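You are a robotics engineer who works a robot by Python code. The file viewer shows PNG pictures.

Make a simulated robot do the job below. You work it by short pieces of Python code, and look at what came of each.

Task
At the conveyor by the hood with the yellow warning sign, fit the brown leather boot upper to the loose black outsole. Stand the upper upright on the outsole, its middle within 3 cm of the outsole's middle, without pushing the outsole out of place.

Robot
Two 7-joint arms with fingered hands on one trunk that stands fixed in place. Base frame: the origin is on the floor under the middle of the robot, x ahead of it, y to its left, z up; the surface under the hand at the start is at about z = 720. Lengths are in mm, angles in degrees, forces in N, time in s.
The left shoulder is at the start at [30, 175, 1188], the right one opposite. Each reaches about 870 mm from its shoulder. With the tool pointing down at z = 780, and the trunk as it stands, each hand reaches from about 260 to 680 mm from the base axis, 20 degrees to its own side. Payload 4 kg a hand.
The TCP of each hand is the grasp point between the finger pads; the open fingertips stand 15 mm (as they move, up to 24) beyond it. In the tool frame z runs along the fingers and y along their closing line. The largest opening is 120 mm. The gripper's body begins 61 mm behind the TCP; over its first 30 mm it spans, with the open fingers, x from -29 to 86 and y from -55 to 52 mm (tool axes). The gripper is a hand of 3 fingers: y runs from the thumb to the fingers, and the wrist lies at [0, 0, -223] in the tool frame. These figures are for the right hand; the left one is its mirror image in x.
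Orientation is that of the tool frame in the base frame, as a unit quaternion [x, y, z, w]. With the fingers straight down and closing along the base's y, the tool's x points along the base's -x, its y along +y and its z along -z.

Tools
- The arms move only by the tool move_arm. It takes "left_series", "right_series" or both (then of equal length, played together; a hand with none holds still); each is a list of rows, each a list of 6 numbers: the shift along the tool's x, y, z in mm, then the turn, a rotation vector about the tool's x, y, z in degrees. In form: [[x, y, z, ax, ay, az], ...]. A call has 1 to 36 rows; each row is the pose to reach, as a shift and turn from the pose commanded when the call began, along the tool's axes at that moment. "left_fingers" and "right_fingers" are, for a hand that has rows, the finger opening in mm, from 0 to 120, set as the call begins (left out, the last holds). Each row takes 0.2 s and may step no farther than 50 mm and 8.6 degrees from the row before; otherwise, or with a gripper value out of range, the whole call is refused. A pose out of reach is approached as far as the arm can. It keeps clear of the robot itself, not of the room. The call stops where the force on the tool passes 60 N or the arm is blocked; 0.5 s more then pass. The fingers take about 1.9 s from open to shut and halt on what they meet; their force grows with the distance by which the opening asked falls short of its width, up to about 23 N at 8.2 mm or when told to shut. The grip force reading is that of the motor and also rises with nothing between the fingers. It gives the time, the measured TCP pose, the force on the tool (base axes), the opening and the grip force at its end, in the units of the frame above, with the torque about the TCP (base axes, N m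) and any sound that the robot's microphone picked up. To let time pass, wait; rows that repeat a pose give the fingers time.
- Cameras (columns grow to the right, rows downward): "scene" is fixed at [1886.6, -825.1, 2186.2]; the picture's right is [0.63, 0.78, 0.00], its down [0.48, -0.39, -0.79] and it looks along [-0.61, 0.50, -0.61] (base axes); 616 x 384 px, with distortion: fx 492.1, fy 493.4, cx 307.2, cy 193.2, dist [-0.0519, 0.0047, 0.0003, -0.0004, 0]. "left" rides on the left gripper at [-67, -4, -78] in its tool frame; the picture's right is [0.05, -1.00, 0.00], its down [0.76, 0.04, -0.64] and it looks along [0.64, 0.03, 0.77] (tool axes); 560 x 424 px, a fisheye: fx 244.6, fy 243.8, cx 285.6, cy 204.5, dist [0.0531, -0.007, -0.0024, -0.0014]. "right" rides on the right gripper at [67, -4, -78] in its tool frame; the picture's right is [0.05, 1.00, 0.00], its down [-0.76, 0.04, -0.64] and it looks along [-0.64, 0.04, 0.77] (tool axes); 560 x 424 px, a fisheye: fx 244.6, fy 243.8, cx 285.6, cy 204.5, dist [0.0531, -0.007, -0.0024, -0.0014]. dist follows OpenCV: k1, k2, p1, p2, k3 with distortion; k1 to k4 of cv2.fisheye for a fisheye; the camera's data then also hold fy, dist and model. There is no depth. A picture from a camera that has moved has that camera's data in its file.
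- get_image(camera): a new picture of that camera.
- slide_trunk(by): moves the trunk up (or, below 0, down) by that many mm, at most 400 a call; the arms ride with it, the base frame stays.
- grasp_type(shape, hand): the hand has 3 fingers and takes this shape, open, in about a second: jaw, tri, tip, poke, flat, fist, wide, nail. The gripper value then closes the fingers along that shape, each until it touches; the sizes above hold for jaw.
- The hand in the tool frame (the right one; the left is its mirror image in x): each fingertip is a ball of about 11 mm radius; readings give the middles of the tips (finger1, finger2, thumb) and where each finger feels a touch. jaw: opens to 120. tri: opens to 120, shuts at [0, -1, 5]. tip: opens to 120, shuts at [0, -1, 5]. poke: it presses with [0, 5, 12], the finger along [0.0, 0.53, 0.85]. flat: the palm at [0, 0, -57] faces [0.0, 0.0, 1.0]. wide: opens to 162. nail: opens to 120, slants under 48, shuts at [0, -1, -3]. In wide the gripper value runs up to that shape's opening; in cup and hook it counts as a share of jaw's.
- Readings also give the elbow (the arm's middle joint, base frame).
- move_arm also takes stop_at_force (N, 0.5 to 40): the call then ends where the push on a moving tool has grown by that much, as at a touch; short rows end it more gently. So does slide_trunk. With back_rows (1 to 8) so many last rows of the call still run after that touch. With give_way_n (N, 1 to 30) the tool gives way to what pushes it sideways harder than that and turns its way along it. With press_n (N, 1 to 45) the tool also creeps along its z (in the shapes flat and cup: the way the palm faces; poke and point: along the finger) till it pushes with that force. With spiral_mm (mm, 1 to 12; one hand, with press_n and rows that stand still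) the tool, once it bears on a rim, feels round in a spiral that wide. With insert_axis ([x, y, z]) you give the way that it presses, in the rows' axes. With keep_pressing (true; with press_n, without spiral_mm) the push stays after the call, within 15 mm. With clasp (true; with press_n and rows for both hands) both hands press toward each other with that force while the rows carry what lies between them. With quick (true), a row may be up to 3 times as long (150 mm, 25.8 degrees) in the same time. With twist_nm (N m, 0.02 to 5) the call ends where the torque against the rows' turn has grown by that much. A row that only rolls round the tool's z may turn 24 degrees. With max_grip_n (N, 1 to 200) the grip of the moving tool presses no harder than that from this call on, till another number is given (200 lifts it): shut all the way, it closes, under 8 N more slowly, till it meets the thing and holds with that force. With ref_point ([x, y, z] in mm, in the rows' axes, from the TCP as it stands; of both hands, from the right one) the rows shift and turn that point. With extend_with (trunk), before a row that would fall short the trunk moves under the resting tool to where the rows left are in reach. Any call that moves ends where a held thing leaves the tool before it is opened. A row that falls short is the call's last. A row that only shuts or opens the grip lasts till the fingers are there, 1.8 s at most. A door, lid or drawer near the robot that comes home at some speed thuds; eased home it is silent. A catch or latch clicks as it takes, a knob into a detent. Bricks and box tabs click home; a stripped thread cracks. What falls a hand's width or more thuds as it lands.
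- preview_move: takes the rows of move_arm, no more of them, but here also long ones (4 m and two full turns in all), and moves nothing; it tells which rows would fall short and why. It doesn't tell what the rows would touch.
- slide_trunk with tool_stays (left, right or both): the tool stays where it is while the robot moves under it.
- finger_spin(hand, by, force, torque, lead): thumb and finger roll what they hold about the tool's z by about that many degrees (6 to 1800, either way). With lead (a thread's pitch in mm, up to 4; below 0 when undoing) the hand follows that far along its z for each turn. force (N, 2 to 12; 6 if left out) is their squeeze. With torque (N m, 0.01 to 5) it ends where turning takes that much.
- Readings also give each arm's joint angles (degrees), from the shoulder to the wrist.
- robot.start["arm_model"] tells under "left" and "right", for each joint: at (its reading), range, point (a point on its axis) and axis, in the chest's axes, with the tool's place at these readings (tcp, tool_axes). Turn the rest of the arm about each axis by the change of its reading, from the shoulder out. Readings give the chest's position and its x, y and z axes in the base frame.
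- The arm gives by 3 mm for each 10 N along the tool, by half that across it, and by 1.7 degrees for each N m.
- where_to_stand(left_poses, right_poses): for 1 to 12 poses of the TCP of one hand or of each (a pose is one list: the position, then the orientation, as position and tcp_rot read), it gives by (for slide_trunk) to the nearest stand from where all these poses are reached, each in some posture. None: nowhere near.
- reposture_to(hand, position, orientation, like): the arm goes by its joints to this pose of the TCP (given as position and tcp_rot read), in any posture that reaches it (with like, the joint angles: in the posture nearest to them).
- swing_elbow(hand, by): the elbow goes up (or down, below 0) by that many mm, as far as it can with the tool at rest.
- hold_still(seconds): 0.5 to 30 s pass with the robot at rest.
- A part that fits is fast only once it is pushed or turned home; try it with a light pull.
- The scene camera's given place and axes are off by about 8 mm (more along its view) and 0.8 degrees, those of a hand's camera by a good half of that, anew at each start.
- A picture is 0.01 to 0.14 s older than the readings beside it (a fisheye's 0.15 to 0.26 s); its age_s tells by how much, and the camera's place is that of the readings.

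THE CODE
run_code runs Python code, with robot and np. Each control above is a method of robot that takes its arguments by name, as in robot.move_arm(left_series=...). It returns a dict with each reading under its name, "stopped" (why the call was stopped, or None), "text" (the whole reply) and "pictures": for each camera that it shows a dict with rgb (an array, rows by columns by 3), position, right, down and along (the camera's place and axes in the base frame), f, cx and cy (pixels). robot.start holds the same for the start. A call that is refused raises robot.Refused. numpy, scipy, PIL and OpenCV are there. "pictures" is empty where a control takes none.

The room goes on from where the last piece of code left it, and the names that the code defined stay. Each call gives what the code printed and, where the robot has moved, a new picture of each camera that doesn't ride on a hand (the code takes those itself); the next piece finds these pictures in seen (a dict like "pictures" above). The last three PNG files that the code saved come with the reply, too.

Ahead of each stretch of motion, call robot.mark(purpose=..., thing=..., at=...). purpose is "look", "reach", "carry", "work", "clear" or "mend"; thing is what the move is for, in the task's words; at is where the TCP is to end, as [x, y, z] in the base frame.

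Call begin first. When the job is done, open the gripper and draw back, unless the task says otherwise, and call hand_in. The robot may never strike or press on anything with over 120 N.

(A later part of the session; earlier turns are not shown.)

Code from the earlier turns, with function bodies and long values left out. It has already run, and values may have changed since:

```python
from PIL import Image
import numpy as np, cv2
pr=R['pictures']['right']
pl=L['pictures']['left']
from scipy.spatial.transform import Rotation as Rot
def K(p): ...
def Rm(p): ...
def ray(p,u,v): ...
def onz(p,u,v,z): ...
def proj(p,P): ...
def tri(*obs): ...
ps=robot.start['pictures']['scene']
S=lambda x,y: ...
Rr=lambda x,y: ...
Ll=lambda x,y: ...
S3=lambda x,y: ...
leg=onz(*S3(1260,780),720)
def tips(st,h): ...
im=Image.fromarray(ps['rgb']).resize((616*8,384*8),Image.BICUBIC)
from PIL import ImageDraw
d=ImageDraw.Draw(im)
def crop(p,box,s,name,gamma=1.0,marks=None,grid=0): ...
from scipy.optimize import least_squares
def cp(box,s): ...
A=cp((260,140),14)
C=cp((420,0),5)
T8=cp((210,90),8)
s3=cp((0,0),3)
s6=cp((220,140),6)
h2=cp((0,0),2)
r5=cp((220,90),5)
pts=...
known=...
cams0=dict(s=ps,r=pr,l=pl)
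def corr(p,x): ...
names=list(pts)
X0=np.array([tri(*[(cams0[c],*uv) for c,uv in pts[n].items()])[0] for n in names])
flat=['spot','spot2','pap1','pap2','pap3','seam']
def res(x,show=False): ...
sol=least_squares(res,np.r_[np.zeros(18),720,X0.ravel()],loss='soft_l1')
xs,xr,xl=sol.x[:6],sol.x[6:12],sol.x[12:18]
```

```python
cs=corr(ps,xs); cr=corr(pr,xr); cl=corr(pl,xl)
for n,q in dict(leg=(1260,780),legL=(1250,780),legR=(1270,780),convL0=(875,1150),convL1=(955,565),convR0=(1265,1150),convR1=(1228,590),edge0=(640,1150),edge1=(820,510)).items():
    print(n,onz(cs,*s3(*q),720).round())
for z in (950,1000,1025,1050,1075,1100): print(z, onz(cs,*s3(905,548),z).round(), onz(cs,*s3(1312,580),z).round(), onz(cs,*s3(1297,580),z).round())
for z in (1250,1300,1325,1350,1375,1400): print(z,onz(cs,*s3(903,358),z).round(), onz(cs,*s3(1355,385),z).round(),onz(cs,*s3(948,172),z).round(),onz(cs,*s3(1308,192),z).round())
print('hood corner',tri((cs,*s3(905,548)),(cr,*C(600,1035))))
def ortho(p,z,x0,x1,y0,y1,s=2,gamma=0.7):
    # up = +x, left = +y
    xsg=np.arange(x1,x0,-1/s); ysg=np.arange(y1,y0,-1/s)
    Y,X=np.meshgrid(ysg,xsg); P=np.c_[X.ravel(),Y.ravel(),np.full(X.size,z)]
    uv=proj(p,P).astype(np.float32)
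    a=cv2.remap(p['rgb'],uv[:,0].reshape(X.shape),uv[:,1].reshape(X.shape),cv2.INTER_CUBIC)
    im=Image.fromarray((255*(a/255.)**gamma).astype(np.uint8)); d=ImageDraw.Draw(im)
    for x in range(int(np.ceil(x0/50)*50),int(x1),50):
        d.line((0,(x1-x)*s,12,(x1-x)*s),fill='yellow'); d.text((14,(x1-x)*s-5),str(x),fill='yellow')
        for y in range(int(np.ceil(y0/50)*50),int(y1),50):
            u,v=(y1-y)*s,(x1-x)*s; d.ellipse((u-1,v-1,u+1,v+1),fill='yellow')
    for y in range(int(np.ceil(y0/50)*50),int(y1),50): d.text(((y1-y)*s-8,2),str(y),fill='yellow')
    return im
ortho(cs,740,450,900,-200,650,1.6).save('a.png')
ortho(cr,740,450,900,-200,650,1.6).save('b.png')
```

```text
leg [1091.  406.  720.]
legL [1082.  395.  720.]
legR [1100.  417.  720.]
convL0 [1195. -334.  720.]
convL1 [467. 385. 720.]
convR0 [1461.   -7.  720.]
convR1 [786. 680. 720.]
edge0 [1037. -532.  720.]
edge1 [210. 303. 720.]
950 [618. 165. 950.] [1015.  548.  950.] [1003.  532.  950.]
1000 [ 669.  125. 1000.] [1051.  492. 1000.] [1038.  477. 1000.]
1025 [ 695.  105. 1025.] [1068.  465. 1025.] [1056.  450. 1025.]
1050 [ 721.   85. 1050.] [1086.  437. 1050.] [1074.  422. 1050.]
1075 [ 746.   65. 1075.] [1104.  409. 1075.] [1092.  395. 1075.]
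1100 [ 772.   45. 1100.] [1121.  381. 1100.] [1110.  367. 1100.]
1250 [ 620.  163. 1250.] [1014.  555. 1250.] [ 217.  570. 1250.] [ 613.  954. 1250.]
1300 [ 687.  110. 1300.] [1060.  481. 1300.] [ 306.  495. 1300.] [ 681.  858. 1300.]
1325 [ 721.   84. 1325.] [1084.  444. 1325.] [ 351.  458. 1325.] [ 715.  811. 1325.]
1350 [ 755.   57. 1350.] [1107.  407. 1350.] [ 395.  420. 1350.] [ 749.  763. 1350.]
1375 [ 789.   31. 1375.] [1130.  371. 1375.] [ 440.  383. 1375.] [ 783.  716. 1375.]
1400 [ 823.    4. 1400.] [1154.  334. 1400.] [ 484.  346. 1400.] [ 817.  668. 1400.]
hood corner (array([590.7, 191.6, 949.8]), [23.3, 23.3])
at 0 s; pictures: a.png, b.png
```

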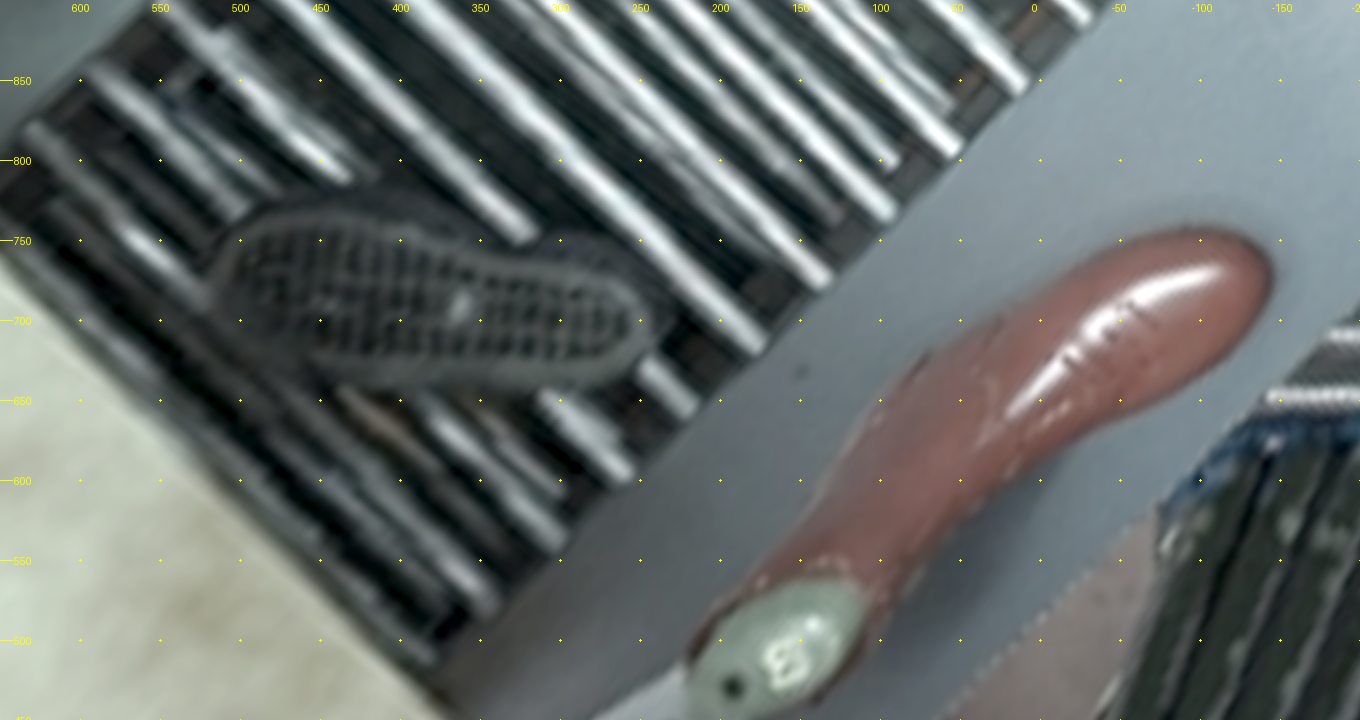

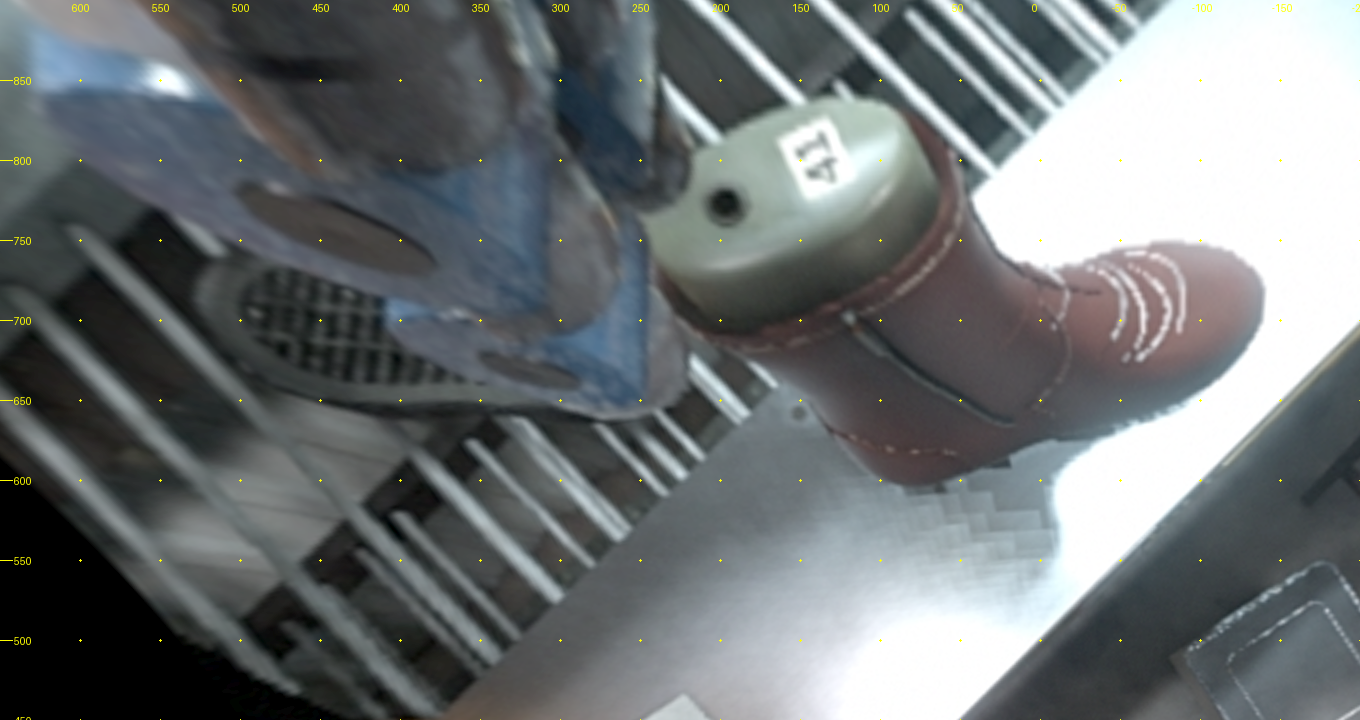

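```python
U=np.array([-0.711,0.703,0]);V=np.array([0.703,0.711,0])
def uv_(P): return np.round([P@U,P@V,P[2]])
for q in [(440,0),(400,60),(365,118),(300,220),(262,300)]: P=onz(cl,*h2(*q),720); print('L base',P.round(),uv_(P))
for q in [(548,330),(560,370),(600,1035),(665,1135),(700,955)]: P=onz(cr,*C(*q),720); print('R',q,P.round(),uv_(P))
for q in [(119,60),(250,48),(400,42)]:
    o,d=ray(cl,*h2(*q)); P=o+d*(560-o@V)/(d@V); print('edge',P.round(),uv_(P))
print('straw top',tri((cs,*T8(694,305)),(cl,*h2(330,452))))
crop(cl,(0,0,280,230),5,'a.png',0.7)
crop(cs,(245,190,305,275),13,'b.png',0.7)
AM=robot.start['arm_model']
def fk(h,q,chest=np.array([0.4,-0.1,1188.1])):
    m=AM[h]; R_=np.eye(3); t=np.zeros(3); P=[];Ax=[]
    for i in range(7):
        p=np.array(m['point'][i]);a=np.array(m['axis'][i]);a=a/np.linalg.norm(a)
        P.append(R_@p+t+chest);Ax.append(R_@a)
        Ri=Rot.from_rotvec(a*np.radians(q[i]-m['at'][i])).as_matrix()
        t=R_@(p-Ri@p)+t; R_=R_@Ri
    return R_@np.array(m['tcp'])+t+chest, R_@np.array(m['tool_axes']).T, np.array(P), np.array(Ax)
print(fk('left',robot.start['left_joint angles'])[:3])
q=np.array(robot.start['left_joint angles'])
for j4 in (2,10,20,30,40,50,60): 
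    q[3]=j4; P=fk('left',q)[2]; print(j4,np.linalg.norm(P[5]-P[1]))
r=robot.preview_move(left_series=[[0,0,0,0,-30,0]]); print(r)
```

```text
L base [434. 393. 720.] [-32. 585. 720.]
L base [397. 427. 720.] [ 18. 582. 720.]
L base [360. 460. 720.] [ 67. 580. 720.]
L base [291. 535. 720.] [170. 585. 720.]
L base [224. 602. 720.] [264. 585. 720.]
R (548, 330) [436. 393. 720.] [-34. 586. 720.]
R (560, 370) [449. 408. 720.] [-32. 605. 720.]
R (600, 1035) [768. 717. 720.] [ -42. 1050.  720.]
R (665, 1135) [853. 920. 720.] [  40. 1253.  720.]
R (700, 955) [701. 782. 720.] [  52. 1049.  720.]
edge [ 403.  389. 1006.] [ -13.  560. 1006.]
edge [401. 391. 958.] [-11. 560. 958.]
edge [402. 390. 829.] [-11. 560. 829.]
straw top (array([219.5, 446.8, 915.6]), [1.0, 1.0])
(array([ 316.54105727,  315.7411548 , 1005.35147918]), array([[-1.00000007e+00,  8.04034754e-05,  1.38015502e-03],
       [ 8.08638952e-05,  1.00000034e+00, -7.82509013e-04],
       [-1.38054794e-03, -7.81978056e-04, -1.00000033e+00]]), array([[  30.        ,  120.        , 1038.        ],
       [  29.99996927,  174.90005245, 1188.29998084],
       [  50.32946867,  213.90382642, 1277.91436066],
       [ 130.16021509,  315.54350219, 1475.06252381],
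       [ 208.34734209,  327.49838971, 1406.45739401],
       [ 316.24544565,  315.87047584, 1227.95153733],
       [ 316.34405979,  315.79270049, 1157.95150714]]))
2 641.1968441503795
10 643.8748952234994
20 642.8179981994934
30 636.8765457527087
40 626.0959739458209
50 610.5587466200412
60 590.3837661074326
{'stopped': None, 'text': 'left hand would fall short: row 1 (row 1: joint 4 at its end (1 is at the shoulder); short by 2.0 mm and 9.0 degrees; the last pose is in reach with the trunk moved by -150.0 mm; with extend_with the robot looks for a place from which the rows are in reach)\nleft fingertips at the last pose, as now bent (base frame): [[332.0, 387.0, 1008.0], [306.0, 387.0, 993.0], [318.0, 244.0, 1003.0]]', 'left hand would fall short': 'row 1 (row 1: joint 4 at its end (1 is at the shoulder); short by 2.0 mm and 9.0 degrees; the last pose is in reach with the trunk moved by -150.0 mm; with extend_with the robot looks for a place from which the rows are in reach)', 'left fingertips at the last pose, as now bent (base frame)': [[332.0, 387.0, 1008.0], [306.0, 387.0, 993.0], [318.0, 244.0, 1003.0]], 'pictures': {}}
at 0 s; pictures: scene, a.png, b.png
```

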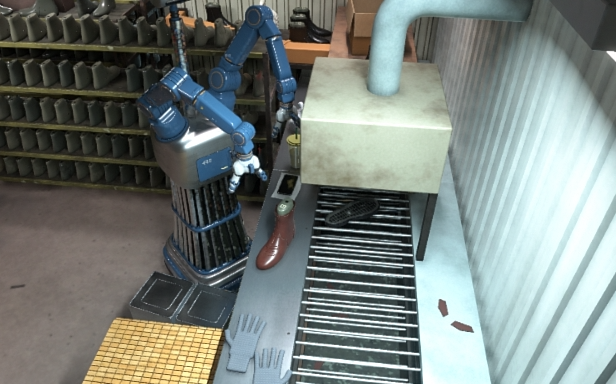

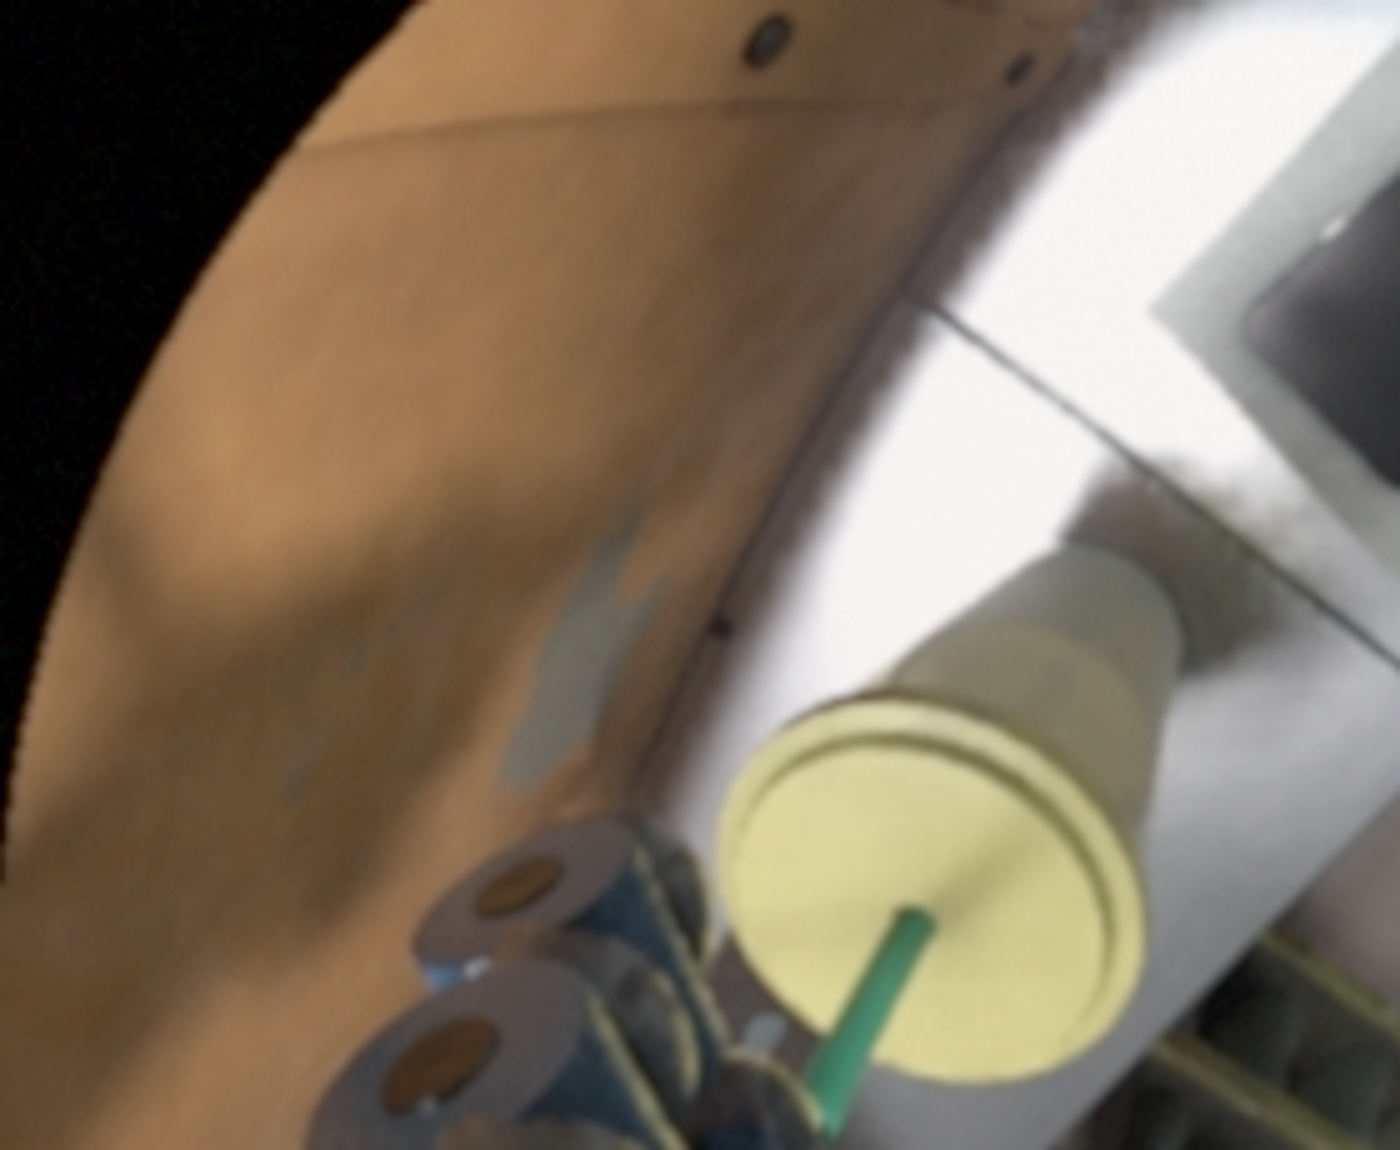

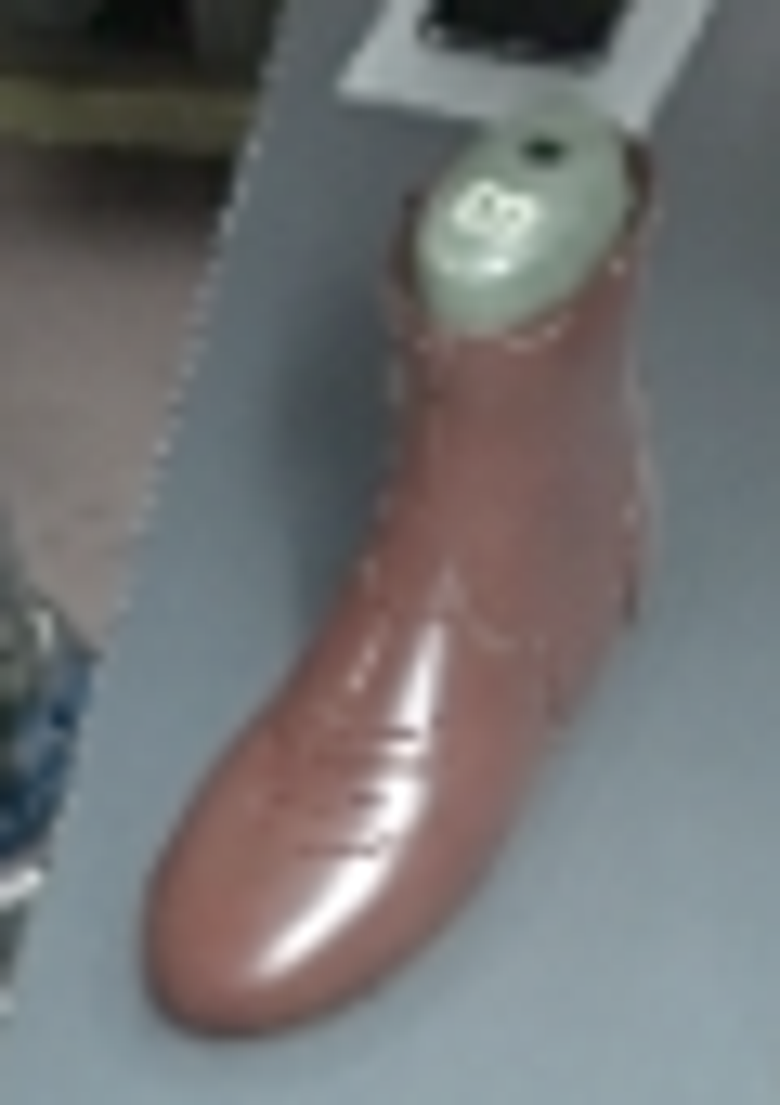

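```python
def side(ims):
    W=sum(i.width for i in ims); o=Image.new('RGB',(W,ims[0].height)); x=0
    for i in ims: o.paste(i,(x,0)); x+=i.width
    return o
side([ortho(cs,885,560,730,-30,140,4),ortho(cr,885,560,730,-30,140,4)]).save('a.png')
side([ortho(cs,909,560,730,-30,140,4),ortho(cr,909,560,730,-30,140,4)]).save('b.png')
side([ortho(cs,735,560,800,-170,140,2.4),ortho(cr,735,560,800,-170,140,2.4)]).save('c.png')
```

```text
at 0 s; pictures: a.png, b.png, c.png
```

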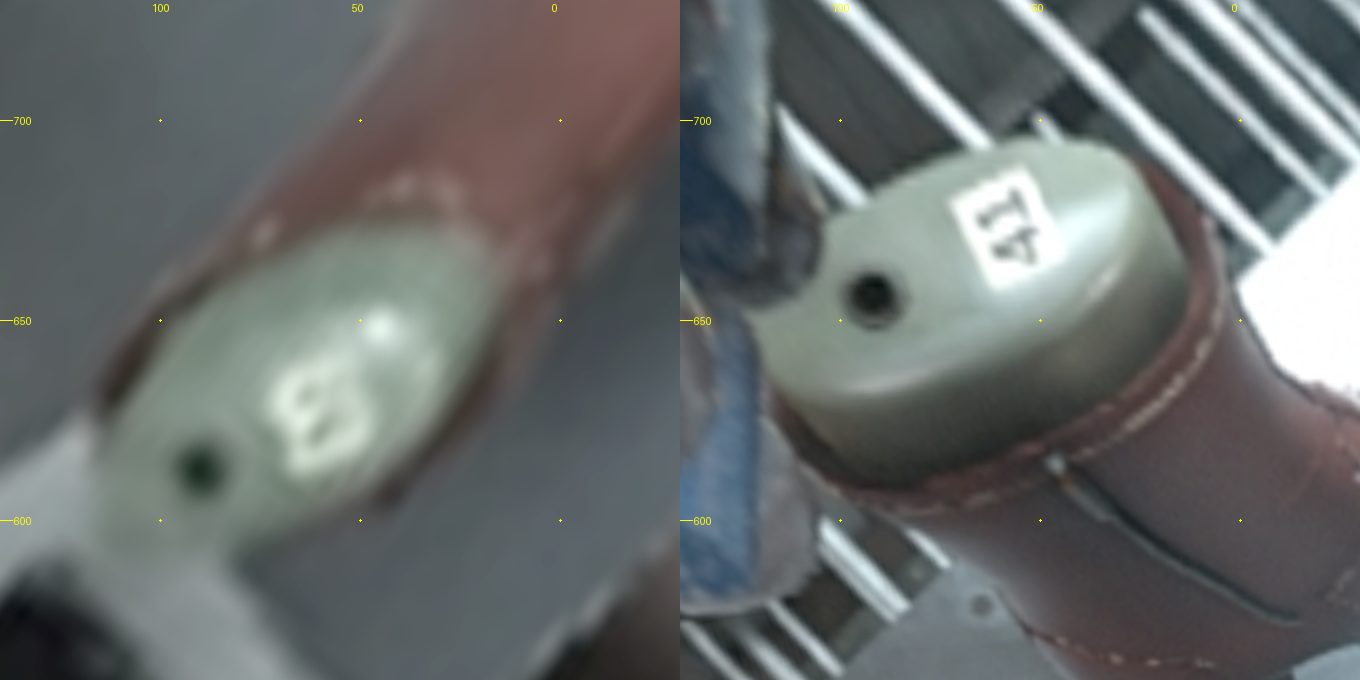

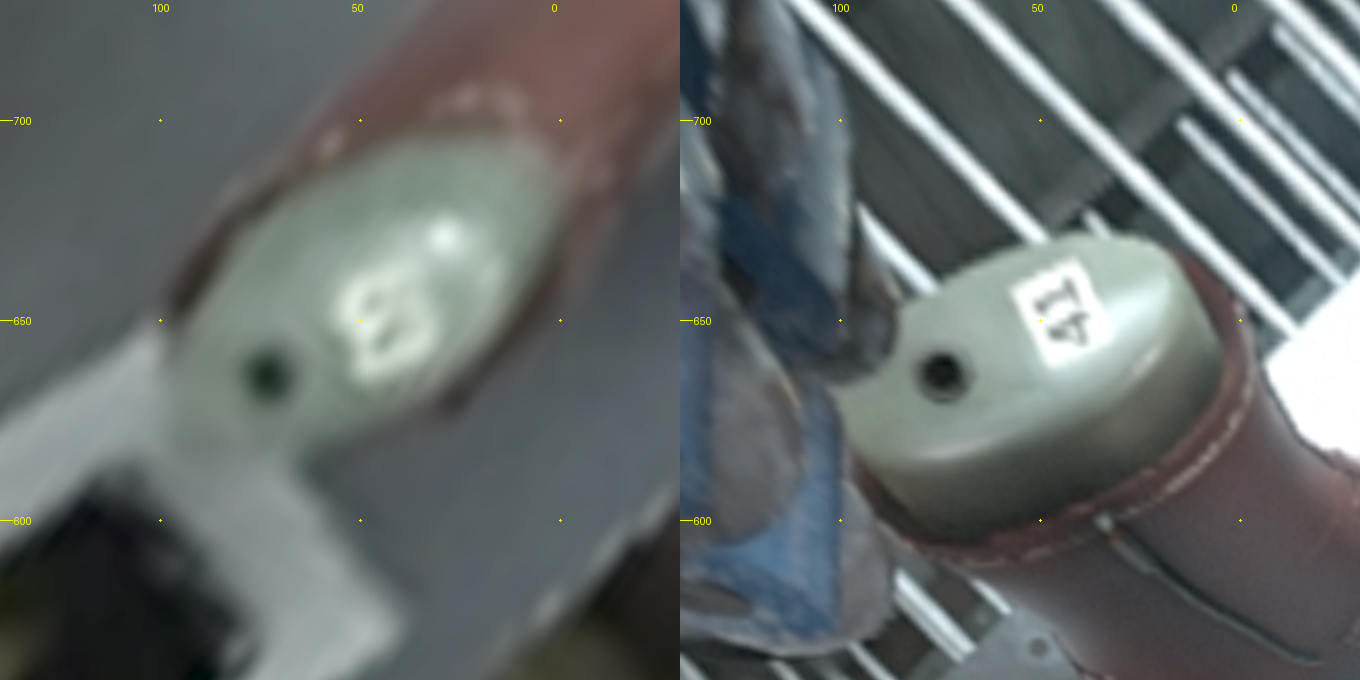

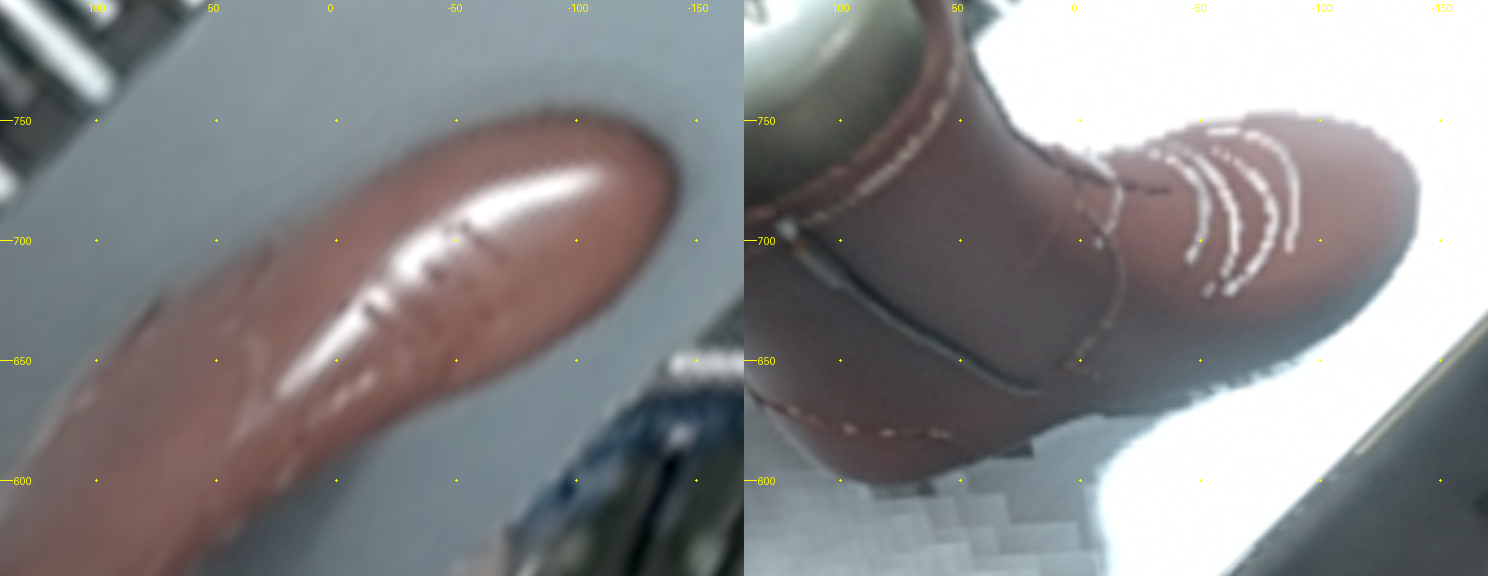

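```python
def ori(psi,al,roll=0):
    R0=np.array([[0,0,-1.],[0,1,0],[1,0,0]]).T
    return (Rot.from_euler('z',psi,degrees=True)*Rot.from_euler('y',al,degrees=True)).as_matrix()@R0@Rot.from_euler('z',roll,degrees=True).as_matrix()
def chest(dz): return np.array([0.4,-0.1,1188.1+dz])
def swivel(P):
    s,e,w=P[1],P[3],P[5]; n=(w-s)/np.linalg.norm(w-s); up=np.array([0,0,1.])-n*n[2]; up/=np.linalg.norm(up); lf=np.cross(up,n)
    return np.degrees(np.arctan2((e-s)@lf,(e-s)@up))
def ik(h,p,R_,dz,q0,sw=None):
    rg=np.array(AM[h]['range'])
    def f(q):
        t,Rq,P,_=fk(h,q,chest(dz))
        r=list(t-p)+list(3*np.degrees(Rot.from_matrix(Rq@R_.T).as_rotvec()))
        if sw is not None: r.append(0.2*(swivel(P)-sw))
        return np.r_[r,0.003*(q-q0)]
    s=least_squares(f,np.clip(q0,rg[:,0]+.1,rg[:,1]-.1),bounds=(rg[:,0],rg[:,1]))
    t,Rq,P,_=fk(h,s.x,chest(dz))
    return s.x,np.linalg.norm(s.fun[:6]),P
for dz in (-250,-180):
  for nm,p,psi,q0 in [('pick',[644,57,845],-82,[0,90,0,50,-60,-70,130]),('mid',[740,175,890],0,[0,70,0,70,0,-40,96]),('fin',[700,295,870],70,[0,90,0,50,60,-70,30])]:
    for sw in (-40,0,40,80):
        q,e,P=ik('left',np.array(p),ori(psi,5),dz,np.array(q0,float),sw)
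        print(dz,nm,sw,q.round(),round(e,1),'elbow',P[3].round(),'wrist',P[5].round())
print(swivel(fk('left',robot.start['left_joint angles'])[2]))
```

```text
-250 pick -40 [ -12.   80.  -61.   57.  -59. -108.  147.] 0.0 elbow [360. 153. 992.] wrist [613. 277. 864.]
-250 pick 0 [  2.  68. -21.  57. -95. -89. 143.] 0.0 elbow [ 350.  231. 1020.] wrist [613. 277. 864.]
-250 pick 40 [  22.   68.   22.   57. -132.  -71.  151.] 0.0 elbow [333. 307. 992.] wrist [613. 277. 864.]
-250 pick 80 [  33.   76.   53.   57. -164.  -62.  165.] 0.1 elbow [320. 342. 939.] wrist [613. 277. 864.]
-250 mid -40 [-39.  72. -66.  94.  -1. -48. 131.] 0.0 elbow [ 300.   40. 1083.] wrist [518. 175. 909.]
-250 mid 0 [-17.  52. -26.  94.  -0. -48.  90.] 0.0 elbow [ 303.  175. 1132.] wrist [518. 175. 909.]
-250 mid 40 [ 19.  52.  26.  94.   1. -48.  49.] 0.0 elbow [ 300.  309. 1083.] wrist [518. 175. 909.]
-250 mid 80 [ 41.  72.  65.  94.   2. -49.   9.] 0.0 elbow [293. 381. 959.] wrist [518. 175. 909.]
-250 fin -40 [-29.  84. -60.  54. 126. -60.  27.] 0.0 elbow [337.  56. 999.] wrist [624.  87. 889.]
-250 fin 0 [-15.  73. -21.  54.  88. -78.  33.] 0.0 elbow [ 350.  127. 1026.] wrist [624.  87. 889.]
-250 fin 40 [  3.  73.  21.  54.  53. -95.  26.] 0.0 elbow [358. 200. 999.] wrist [624.  87. 889.]
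-250 fin 80 [  16.   84.   60.   54.   14. -105.   11.] 0.0 elbow [358. 239. 932.] wrist [624.  87. 889.]
-180 pick -40 [  -7.   87.  -59.   51.  -58. -105.  144.] 0.0 elbow [ 365.  165. 1011.] wrist [613. 277. 864.]
-180 pick 0 [  6.  77. -20.  51. -95. -88. 140.] 0.0 elbow [ 359.  232. 1035.] wrist [613. 277. 864.]
-180 pick 40 [  22.   77.   20.   51. -132.  -72.  147.] 0.0 elbow [ 341.  297. 1011.] wrist [613. 277. 864.]
-180 pick 80 [  33.   84.   50.   51. -164.  -65.  159.] 0.1 elbow [326. 326. 967.] wrist [613. 277. 864.]
-180 mid -40 [-34.  78. -61.  92.   5. -53. 127.] 0.0 elbow [ 321.   44. 1109.] wrist [518. 175. 909.]
-180 mid 0 [-12.  60. -23.  92.  -0. -54.  90.] 0.0 elbow [ 331.  175. 1155.] wrist [518. 175. 909.]
-180 mid 40 [ 20.  60.  22.  92.  -5. -53.  53.] 0.0 elbow [ 321.  306. 1109.] wrist [518. 175. 909.]
-180 mid 80 [ 41.  78.  60.  92.  -8. -49.  16.] 0.0 elbow [297. 376. 990.] wrist [518. 175. 909.]
-180 fin -40 [-24.  91. -58.  49. 125. -62.  31.] 0.0 elbow [ 345.   63. 1021.] wrist [624.  87. 889.]
-180 fin 0 [-12.  81. -20.  49.  87. -78.  36.] 0.0 elbow [ 359.  126. 1044.] wrist [624.  87. 889.]
-180 fin 40 [  4.  81.  19.  49.  51. -94.  30.] 0.0 elbow [ 364.  190. 1021.] wrist [624.  87. 889.]
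-180 fin 80 [  16.   91.   57.   49.   13. -103.   16.] 0.0 elbow [358. 225. 963.] wrist [624.  87. 889.]
17.127743178466535
at 0 s; pictures: none, as the robot has not moved
```

```python
from scipy.spatial.transform import Slerp
def boxd(P,lo,hi):
    Q=np.c_[P@U,P@V,P[:,2]]; d=np.maximum(np.maximum(np.array(lo)-Q,Q-np.array(hi)),0); return np.linalg.norm(d,axis=1)
def cyl(P,c,r,z1):
    return np.hypot(np.maximum(np.hypot(P[:,0]-c[0],P[:,1]-c[1])-r,0),np.maximum(P[:,2]-z1,0))
def shaft(P):
    a=np.radians(-65); e=np.array([np.cos(a),np.sin(a)]); Q=P[:,:2]-[644,57]; s=np.clip(Q@e,-20,20)
    return np.hypot(np.maximum(np.linalg.norm(Q-s[:,None]*e,axis=1)-35,0),np.maximum(P[:,2]-910,0))
OB=dict(hood=lambda P:boxd(P,[-495,565,1065],[25,1070,1345]),tun=lambda P:boxd(P,[-36,582,700],[2000,1050,1400]),
        cup=lambda P:cyl(P,(235,435),48,920),table=lambda P:boxd(P,[-2000,360,0],[2000,1300,722]),shaft=shaft)
def spheres(h,q,dz,op=120):
    t,R_,P,_=fk(h,q,chest(dz)); S_=[];sx=-1 if h=='left' else 1
    for a,b,r in((P[1],P[3],60),(P[3],P[5],55),(P[5],t-R_[:,2]*130,45)):
        for s in np.linspace(0,1,7): S_.append([*(a+(b-a)*s),r])
    w=op/2+11
    for x,y,z,r in [(0,25,-95,35),(0,-25,-95,35),(67*sx,0,-85,28),(15,w,5,12),(-15,w,5,12),(0,-w,3,12),(15,w-4,-25,15),(-15,w-4,-25,15),(0,-w+4,-25,15),(15,50,-55,17),(-15,50,-55,17),(0,-50,-55,17)]:
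        S_.append([*(t+R_@[x,y,z]),r])
    return np.array(S_)
def clear(h,q,dz,op=120):
    S_=spheres(h,q,dz,op); return {k:int((f(S_[:,:3])-S_[:,3]).min()) for k,f in OB.items()}
def track(h,q,poses,dz,n=4):
    q=np.array(q,float); out=[]; rg=np.array(AM[h]['range'])
    for p,R_ in poses:
        for it in range(25):
            t,Rq,P,Ax=fk(h,q,chest(dz))
            e=np.r_[(p-t)/1000,0.3*Rot.from_matrix(R_@Rq.T).as_rotvec()]
            J=np.r_[np.cross(Ax,(t-P)/1000).T,0.3*Ax.T]
            q=np.clip(q+np.degrees(0.4*J.T@np.linalg.solve(J@J.T+1e-4*np.eye(6),e)),rg[:,0],rg[:,1])
        out.append((q.copy(),np.linalg.norm(e)*1000))
    return out
def rows_from(p0,R0,poses):
    return [[*map(float,R0.T@(p-p0)),*map(float,np.degrees(Rot.from_matrix(R0.T@R_).as_rotvec()))] for p,R_ in poses]
def steps(p0,R0,poses):
    a=[(p0,R0)]+poses
    return max(np.linalg.norm(a[i+1][0]-a[i][0]) for i in range(len(poses))),max(np.degrees(Rot.from_matrix(a[i][1].T@a[i+1][1]).magnitude()) for i in range(len(poses)))
def ease(n):
    s=np.arange(1,n+1)/n; return 0.45*s+0.55*(3*s**2-2*s**3)
st=robot.start
cmd={h:(np.array(st[h+'_position']),Rot.from_quat(st[h+'_tcp_rot']).as_matrix()) for h in('left','right')}
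qL=np.array(st['left_joint angles']); qR=np.array(st['right_joint angles'])
DZ=-190
S1=(np.array([505,135,1060.]),ori(-35,25))
q1,e,P=ik('left',*S1,0,np.array([10,40,0,125,-60,-45,110.]),10); print(q1.round(),e,P[3].round(),P[5].round())
n=15
pl_=[fk('left',qL+(q1-qL)*s)[:2] for s in ease(n)]
off=cmd['left'][0]-fk('left',qL)[0]
pl_=[(p+off*(1-s),R_) for (p,R_),s in zip(pl_,ease(n))]
print(steps(*cmd['left'],pl_))
for (q,e),(p,_) in zip(track('left',qL,pl_,0),pl_): print(p.round(),q.round(),round(e,1),clear('left',q,0))
for dz in (-60,-120,DZ): print(dz,clear('left',q,dz))
RP=(np.array([520,-240,1060.]),ori(55,65))
def line(a,b,n):
    sl=Slerp([0,1],Rot.from_matrix([a[1],b[1]])); return [(a[0]+(b[0]-a[0])*s,sl(s).as_matrix()) for s in np.clip(ease(n),0,1)]
pr_=line(cmd['right'],RP,n); print(steps(*cmd['right'],pr_))
q,e=track('right',qR,pr_,0)[-1]; print(q.round(),e,clear('right',q,DZ),fk('right',q)[2][[3,5]].round())
print(robot.preview_move(left_series=rows_from(*cmd['left'],pl_),right_series=rows_from(*cmd['right'],pr_))['text'])
def camat(h,p,R_):
    sx=-1 if h=='left' else 1; base=cl if h=='left' else cr; p0,R0=np.array(st[h+'_position']),Rot.from_quat(st[h+'_tcp_rot']).as_matrix()
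    c=dict(base); T=R_@R0.T; c['position']=p+T@(base['position']-p0)
    for k in('right','down','along'): c[k]=T@base[k]
    return c
c=camat('right',RP[0]+[0,0,DZ],RP[1]); print(c['position'].round(),proj(c,[[700,240,740],[712,522,740],[644,57,850],[728,-140,730],[700,295,900]]).round()*2)
```

```text
[ -2.  30. -19. 133. -54. -49.  95.] 0.000172132468578707 [ 226.  273. 1441.] [ 340.  251. 1154.]
(np.float64(24.78176424050501), np.float64(6.266880125600743))
[ 328.  315. 1003.] [ 16.  13.  -7. 133. -35.  28.  96.] 0.0 {'hood': 39, 'tun': 53, 'cup': 77, 'table': 263, 'shaft': 317}
[ 342.  311. 1000.] [ 16.  14.  -6. 133. -36.  25.  96.] 0.0 {'hood': 36, 'tun': 45, 'cup': 83, 'table': 259, 'shaft': 303}
[360. 305. 997.] [ 16.  15.  -7. 133. -38.  20.  97.] 0.0 {'hood': 33, 'tun': 36, 'cup': 95, 'table': 255, 'shaft': 287}
[379. 297. 995.] [ 15.  16.  -7. 133. -40.  14.  97.] 0.0 {'hood': 32, 'tun': 26, 'cup': 113, 'table': 252, 'shaft': 269}
[399. 286. 995.] [ 13.  17.  -8. 133. -43.   8.  98.] 0.0 {'hood': 27, 'tun': 23, 'cup': 135, 'table': 251, 'shaft': 250}
[420. 273. 997.] [ 10.  19. -10. 133. -45.   1.  99.] 0.0 {'hood': 23, 'tun': 33, 'cup': 160, 'table': 251, 'shaft': 231}
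[ 439.  258. 1000.] [  8.  20. -13. 133. -45.  -6.  97.] 0.0 {'hood': 20, 'tun': 44, 'cup': 183, 'table': 253, 'shaft': 213}
[ 456.  241. 1005.] [  7.  22. -13. 133. -45. -12.  96.] 0.0 {'hood': 18, 'tun': 62, 'cup': 206, 'table': 258, 'shaft': 197}
[ 471.  223. 1012.] [  7.  23. -13. 133. -45. -19.  94.] 0.0 {'hood': 13, 'tun': 83, 'cup': 224, 'table': 264, 'shaft': 185}
[ 483.  205. 1021.] [  7.  25. -12. 133. -46. -25.  93.] 0.0 {'hood': 10, 'tun': 97, 'cup': 233, 'table': 271, 'shaft': 177}
[ 492.  187. 1029.] [  7.  26. -10. 133. -48. -30.  92.] 0.0 {'hood': 11, 'tun': 101, 'cup': 235, 'table': 280, 'shaft': 174}
[ 498.  170. 1038.] [  8.  27.  -9. 133. -49. -35.  91.] 0.0 {'hood': 15, 'tun': 105, 'cup': 233, 'table': 289, 'shaft': 175}
[ 502.  156. 1047.] [  8.  28.  -8. 133. -50. -39.  91.] 0.0 {'hood': 18, 'tun': 108, 'cup': 232, 'table': 297, 'shaft': 172}
[ 504.  144. 1054.] [  9.  28.  -7. 133. -51. -42.  90.] 0.0 {'hood': 24, 'tun': 110, 'cup': 231, 'table': 304, 'shaft': 167}
[ 505.  135. 1060.] [  9.  29.  -7. 133. -52. -45.  90.] 0.0 {'hood': 30, 'tun': 112, 'cup': 230, 'table': 310, 'shaft': 164}
-60 {'hood': 50, 'tun': 112, 'cup': 184, 'table': 250, 'shaft': 124}
-120 {'hood': 96, 'tun': 112, 'cup': 144, 'table': 190, 'shaft': 99}
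-190 {'hood': 109, 'tun': 112, 'cup': 114, 'table': 120, 'shaft': 91}
(np.float64(16.3213171680584), np.float64(5.095894768904982))
[  37.   31.   31.  101.  -18.   40. -146.] 6.881967511193503e-05 {'hood': 389, 'tun': 564, 'cup': 540, 'table': 198, 'shaft': 242} [[ 197. -366. 1407.]
 [ 466. -317. 1262.]]
every row is in reach
left fingertips at the last pose, as now bent (base frame): [[555.0, 185.0, 1071.0], [544.0, 193.0, 1044.0], [466.0, 73.0, 1058.0]]
right fingertips at the last pose, as now bent (base frame): [[455.0, -210.0, 1049.0], [470.0, -187.0, 1061.0], [579.0, -281.0, 1057.0]]
[ 470. -320.  912.] [[656. 486.]
 [712. 524.]
 [638. 550.]
 [408. 348.]
 [676. 614.]]
at 0 s; pictures: scene
```

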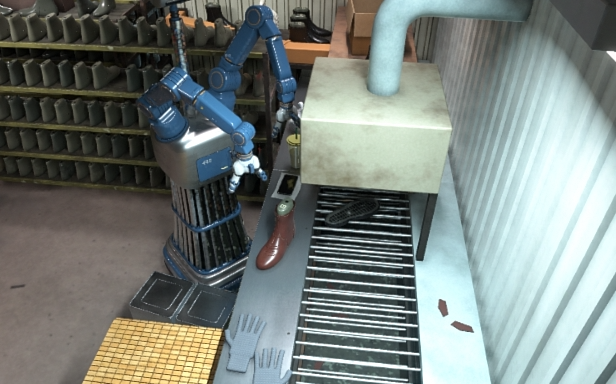

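```python
S1=(np.array([495,105,1060.]),ori(-35,25))
q1,e,P=ik('left',*S1,0,np.array([10,40,0,125,-60,-45,110.]),15); print(q1.round(),e,P[3].round(),P[5].round())
n=15
sa=np.clip(np.arange(1,n+1)/10,0,1); sa=np.sin(sa*np.pi/2)
sw_=ease(n)
pl_=[fk('left',qL+(q1-qL)*np.r_[[a]*4,[b]*3])[:2] for a,b in zip(sa,sw_)]
pl_=[(p+off*(1-s),R_) for (p,R_),s in zip(pl_,sw_)]
print(steps(*cmd['left'],pl_))
tr=track('right',qR,pr_,0)
for (q,e),(p,_),(qr,_) in zip(track('left',qL,pl_,0),pl_,tr):
    a=spheres('left',q,0);b=spheres('right',qr,0); dd=(np.linalg.norm(a[:,None,:3]-b[None,:,:3],axis=2)-a[:,None,3]-b[None,:,3]).min()
    print(p.round(),q.round(),round(e,1),clear('left',q,0),int(dd))
for dz in (-60,-120,DZ): print(dz,clear('left',q,dz))
from scipy.interpolate import CubicSpline, PchipInterpolator
def path(keys,n,ts=None):
    keys=np.array(keys,float)
    if ts is None:
        d=np.linalg.norm(np.diff(keys[:,:3],axis=0),axis=1)+4*np.linalg.norm(np.diff(keys[:,3:],axis=0),axis=1); ts=np.r_[0,np.cumsum(d)]/d.sum()
    f=PchipInterpolator(ts,keys); return [(k[:3],ori(*k[3:])) for k in f(np.clip(ease(n),0,1))]
p2=path([[495,105,870,-35,25],[565,150,860,-58,14],[630,140,848,-78,5],[644,57,845,-82,3]],16)
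T2=track('left',q,p2,DZ)
for (q2,e),(p,_) in zip(T2,p2): print(p.round(),q2.round(),round(e,1),clear('left',q2,DZ))
p3=path([[644,57,845,-82,3],[648,60,890,-80,3],[700,170,900,-5,3],[700,295,895,70,3]],30)
for (q3,e),(p,_) in list(zip(track('left',q2,p3,DZ),p3))[::3]: print(p.round(),q3.round(),round(e,1),clear('left',q3,DZ,65))
print(robot.preview_move(left_series=rows_from(*cmd['left'],pl_),right_series=rows_from(*cmd['right'],pr_))['text'])
print(robot.where_to_stand(left_poses=[[*map(float,p),*map(float,Rot.from_matrix(R_).as_quat())] for p,R_ in (p2[10],p2[-1],p3[15],p3[-1])])['text'])
```

```text
[  2.  30. -10. 136. -45. -47.  86.] 0.0002720295774629143 [ 225.  279. 1439.] [ 330.  221. 1154.]
(np.float64(25.754458448928514), np.float64(6.405265279709298))
[324. 299. 993.] [ 16.  15.  -6. 133. -35.  29.  96.] 0.0 {'hood': 51, 'tun': 66, 'cup': 73, 'table': 252, 'shaft': 312} 230
[334. 280. 982.] [ 14.  18.  -5. 134. -36.  25.  96.] 0.0 {'hood': 62, 'tun': 70, 'cup': 81, 'table': 239, 'shaft': 290} 230
[346. 260. 972.] [ 13.  20.  -5. 134. -38.  20.  97.] 0.0 {'hood': 72, 'tun': 74, 'cup': 98, 'table': 227, 'shaft': 270} 230
[359. 239. 964.] [ 11.  22.  -5. 135. -41.  15.  98.] 0.0 {'hood': 82, 'tun': 82, 'cup': 122, 'table': 218, 'shaft': 251} 230
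[373. 219. 958.] [  9.  24.  -6. 135. -43.   9.  99.] 0.0 {'hood': 92, 'tun': 96, 'cup': 148, 'table': 210, 'shaft': 236} 230
[389. 198. 956.] [  6.  26.  -8. 136. -45.   2.  99.] 0.0 {'hood': 99, 'tun': 110, 'cup': 172, 'table': 207, 'shaft': 224} 225
[404. 179. 958.] [  2.  28. -11. 136. -46.  -5.  98.] 0.0 {'hood': 101, 'tun': 124, 'cup': 197, 'table': 207, 'shaft': 205} 216
[420. 161. 964.] [ -0.  29. -13. 136. -45. -12.  96.] 0.0 {'hood': 100, 'tun': 138, 'cup': 220, 'table': 212, 'shaft': 180} 207
[436. 147. 975.] [ -1.  30. -13. 136. -44. -19.  94.] 0.0 {'hood': 95, 'tun': 141, 'cup': 237, 'table': 222, 'shaft': 161} 200
[452. 135. 989.] [ -1.  30. -13. 136. -44. -25.  92.] 0.0 {'hood': 85, 'tun': 142, 'cup': 244, 'table': 236, 'shaft': 150} 194
[ 466.  126. 1005.] [ -1.  30. -13. 136. -44. -31.  91.] 0.0 {'hood': 75, 'tun': 142, 'cup': 244, 'table': 253, 'shaft': 147} 192
[ 477.  119. 1022.] [ -1.  30. -12. 136. -44. -36.  89.] 0.0 {'hood': 68, 'tun': 142, 'cup': 244, 'table': 270, 'shaft': 146} 194
[ 485.  113. 1037.] [ -0.  30. -12. 136. -44. -41.  88.] 0.0 {'hood': 62, 'tun': 142, 'cup': 244, 'table': 285, 'shaft': 147} 198
[ 491.  108. 1050.] [  0.  30. -11. 136. -45. -45.  87.] 0.0 {'hood': 58, 'tun': 143, 'cup': 244, 'table': 299, 'shaft': 150} 203
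[ 495.  105. 1060.] [  1.  30. -11. 136. -45. -47.  87.] 0.0 {'hood': 58, 'tun': 143, 'cup': 244, 'table': 310, 'shaft': 155} 208
-60 {'hood': 73, 'tun': 143, 'cup': 199, 'table': 250, 'shaft': 112}
-120 {'hood': 113, 'tun': 143, 'cup': 163, 'table': 190, 'shaft': 84}
-190 {'hood': 132, 'tun': 143, 'cup': 136, 'table': 120, 'shaft': 75}
[500. 111. 869.] [  3.  30. -11. 134. -50. -48.  89.] 0.0 {'hood': 121, 'tun': 128, 'cup': 128, 'table': 119, 'shaft': 73}
[508. 119. 868.] [  6.  32. -10. 131. -57. -49.  93.] 0.0 {'hood': 106, 'tun': 109, 'cup': 119, 'table': 118, 'shaft': 71}
[517. 127. 867.] [  8.  33. -10. 127. -65. -50.  97.] 0.0 {'hood': 88, 'tun': 86, 'cup': 110, 'table': 117, 'shaft': 69}
[527. 136. 866.] [ 11.  35. -10. 122. -73. -52. 102.] 0.0 {'hood': 70, 'tun': 61, 'cup': 103, 'table': 116, 'shaft': 67}
[539. 143. 864.] [ 13.  38. -11. 116. -81. -55. 107.] 0.0 {'hood': 52, 'tun': 35, 'cup': 100, 'table': 114, 'shaft': 65}
[552. 148. 862.] [ 14.  41. -11. 110. -87. -59. 112.] 0.0 {'hood': 38, 'tun': 13, 'cup': 104, 'table': 112, 'shaft': 62}
[565. 150. 860.] [ 15.  45. -11. 102. -93. -64. 116.] 0.0 {'hood': 25, 'tun': 2, 'cup': 109, 'table': 110, 'shaft': 58}
[581. 149. 857.] [ 16.  50. -10.  93. -98. -68. 121.] 0.0 {'hood': 15, 'tun': -2, 'cup': 118, 'table': 107, 'shaft': 53}
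[598. 148. 854.] [  16.   56.  -10.   82. -102.  -74.  127.] 0.0 {'hood': 15, 'tun': -3, 'cup': 124, 'table': 104, 'shaft': 50}
[614. 145. 851.] [  17.   62.  -10.   71. -105.  -80.  132.] 0.0 {'hood': 17, 'tun': 1, 'cup': 123, 'table': 100, 'shaft': 50}
[626. 142. 849.] [  17.   67.   -9.   61. -107.  -85.  137.] 0.0 {'hood': 29, 'tun': 6, 'cup': 109, 'table': 93, 'shaft': 44}
[633. 136. 847.] [  17.   70.   -9.   54. -107.  -87.  140.] 0.0 {'hood': 40, 'tun': 15, 'cup': 103, 'table': 88, 'shaft': 37}
[638. 119. 846.] [  16.   73.   -8.   51. -107.  -87.  141.] 0.0 {'hood': 49, 'tun': 30, 'cup': 104, 'table': 84, 'shaft': 25}
[641.  96. 846.] [  14.   74.   -7.   50. -107.  -86.  142.] 0.0 {'hood': 56, 'tun': 45, 'cup': 110, 'table': 81, 'shaft': 17}
[643.  74. 845.] [  13.   75.   -7.   50. -107.  -85.  141.] 0.0 {'hood': 60, 'tun': 59, 'cup': 117, 'table': 80, 'shaft': 13}
[644.  57. 845.] [  11.   75.   -6.   51. -106.  -83.  141.] 0.0 {'hood': 63, 'tun': 69, 'cup': 123, 'table': 79, 'shaft': 0}
[645.  58. 861.] [  11.   73.   -6.   53. -106.  -83.  141.] 0.0 {'hood': 51, 'tun': 68, 'cup': 128, 'table': 95, 'shaft': -15}
[650.  62. 891.] [  10.   67.   -6.   59. -104.  -80.  141.] 0.0 {'hood': 31, 'tun': 64, 'cup': 137, 'table': 126, 'shaft': -15}
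[662.  77. 895.] [ 11.  62.  -5.  70. -97. -71. 134.] 0.0 {'hood': 23, 'tun': 55, 'cup': 143, 'table': 130, 'shaft': -15}
[678. 104. 898.] [ 13.  55.  -2.  85. -78. -58. 118.] 0.0 {'hood': 25, 'tun': 52, 'cup': 153, 'table': 132, 'shaft': -15}
[694. 139. 900.] [ 11.  51.   0.  98. -42. -54.  92.] 0.0 {'hood': 49, 'tun': 78, 'cup': 167, 'table': 134, 'shaft': -7}
[700. 174. 900.] [  4.  51.  -1. 103.  -7. -60.  74.] 0.0 {'hood': 65, 'tun': 115, 'cup': 181, 'table': 134, 'shaft': 0}
[700. 205. 900.] [ -1.  54.  -1. 100.  19. -68.  63.] 0.0 {'hood': 65, 'tun': 138, 'cup': 189, 'table': 134, 'shaft': 10}
[700. 236. 899.] [ -4.  59.   0.  90.  40. -75.  54.] 0.0 {'hood': 66, 'tun': 150, 'cup': 191, 'table': 133, 'shaft': 12}
[700. 263. 898.] [ -4.  65.   2.  77.  54. -81.  46.] 0.0 {'hood': 68, 'tun': 159, 'cup': 188, 'table': 132, 'shaft': -15}
[700. 285. 896.] [ -4.  72.   3.  61.  62. -87.  38.] 0.0 {'hood': 69, 'tun': 167, 'cup': 184, 'table': 130, 'shaft': -55}
every row is in reach
left fingertips at the last pose, as now bent (base frame): [[545.0, 155.0, 1071.0], [534.0, 163.0, 1044.0], [456.0, 43.0, 1058.0]]
right fingertips at the last pose, as now bent (base frame): [[455.0, -210.0, 1049.0], [470.0, -187.0, 1061.0], [579.0, -281.0, 1057.0]]
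by: -200.0
at 0 s; pictures: scene
```

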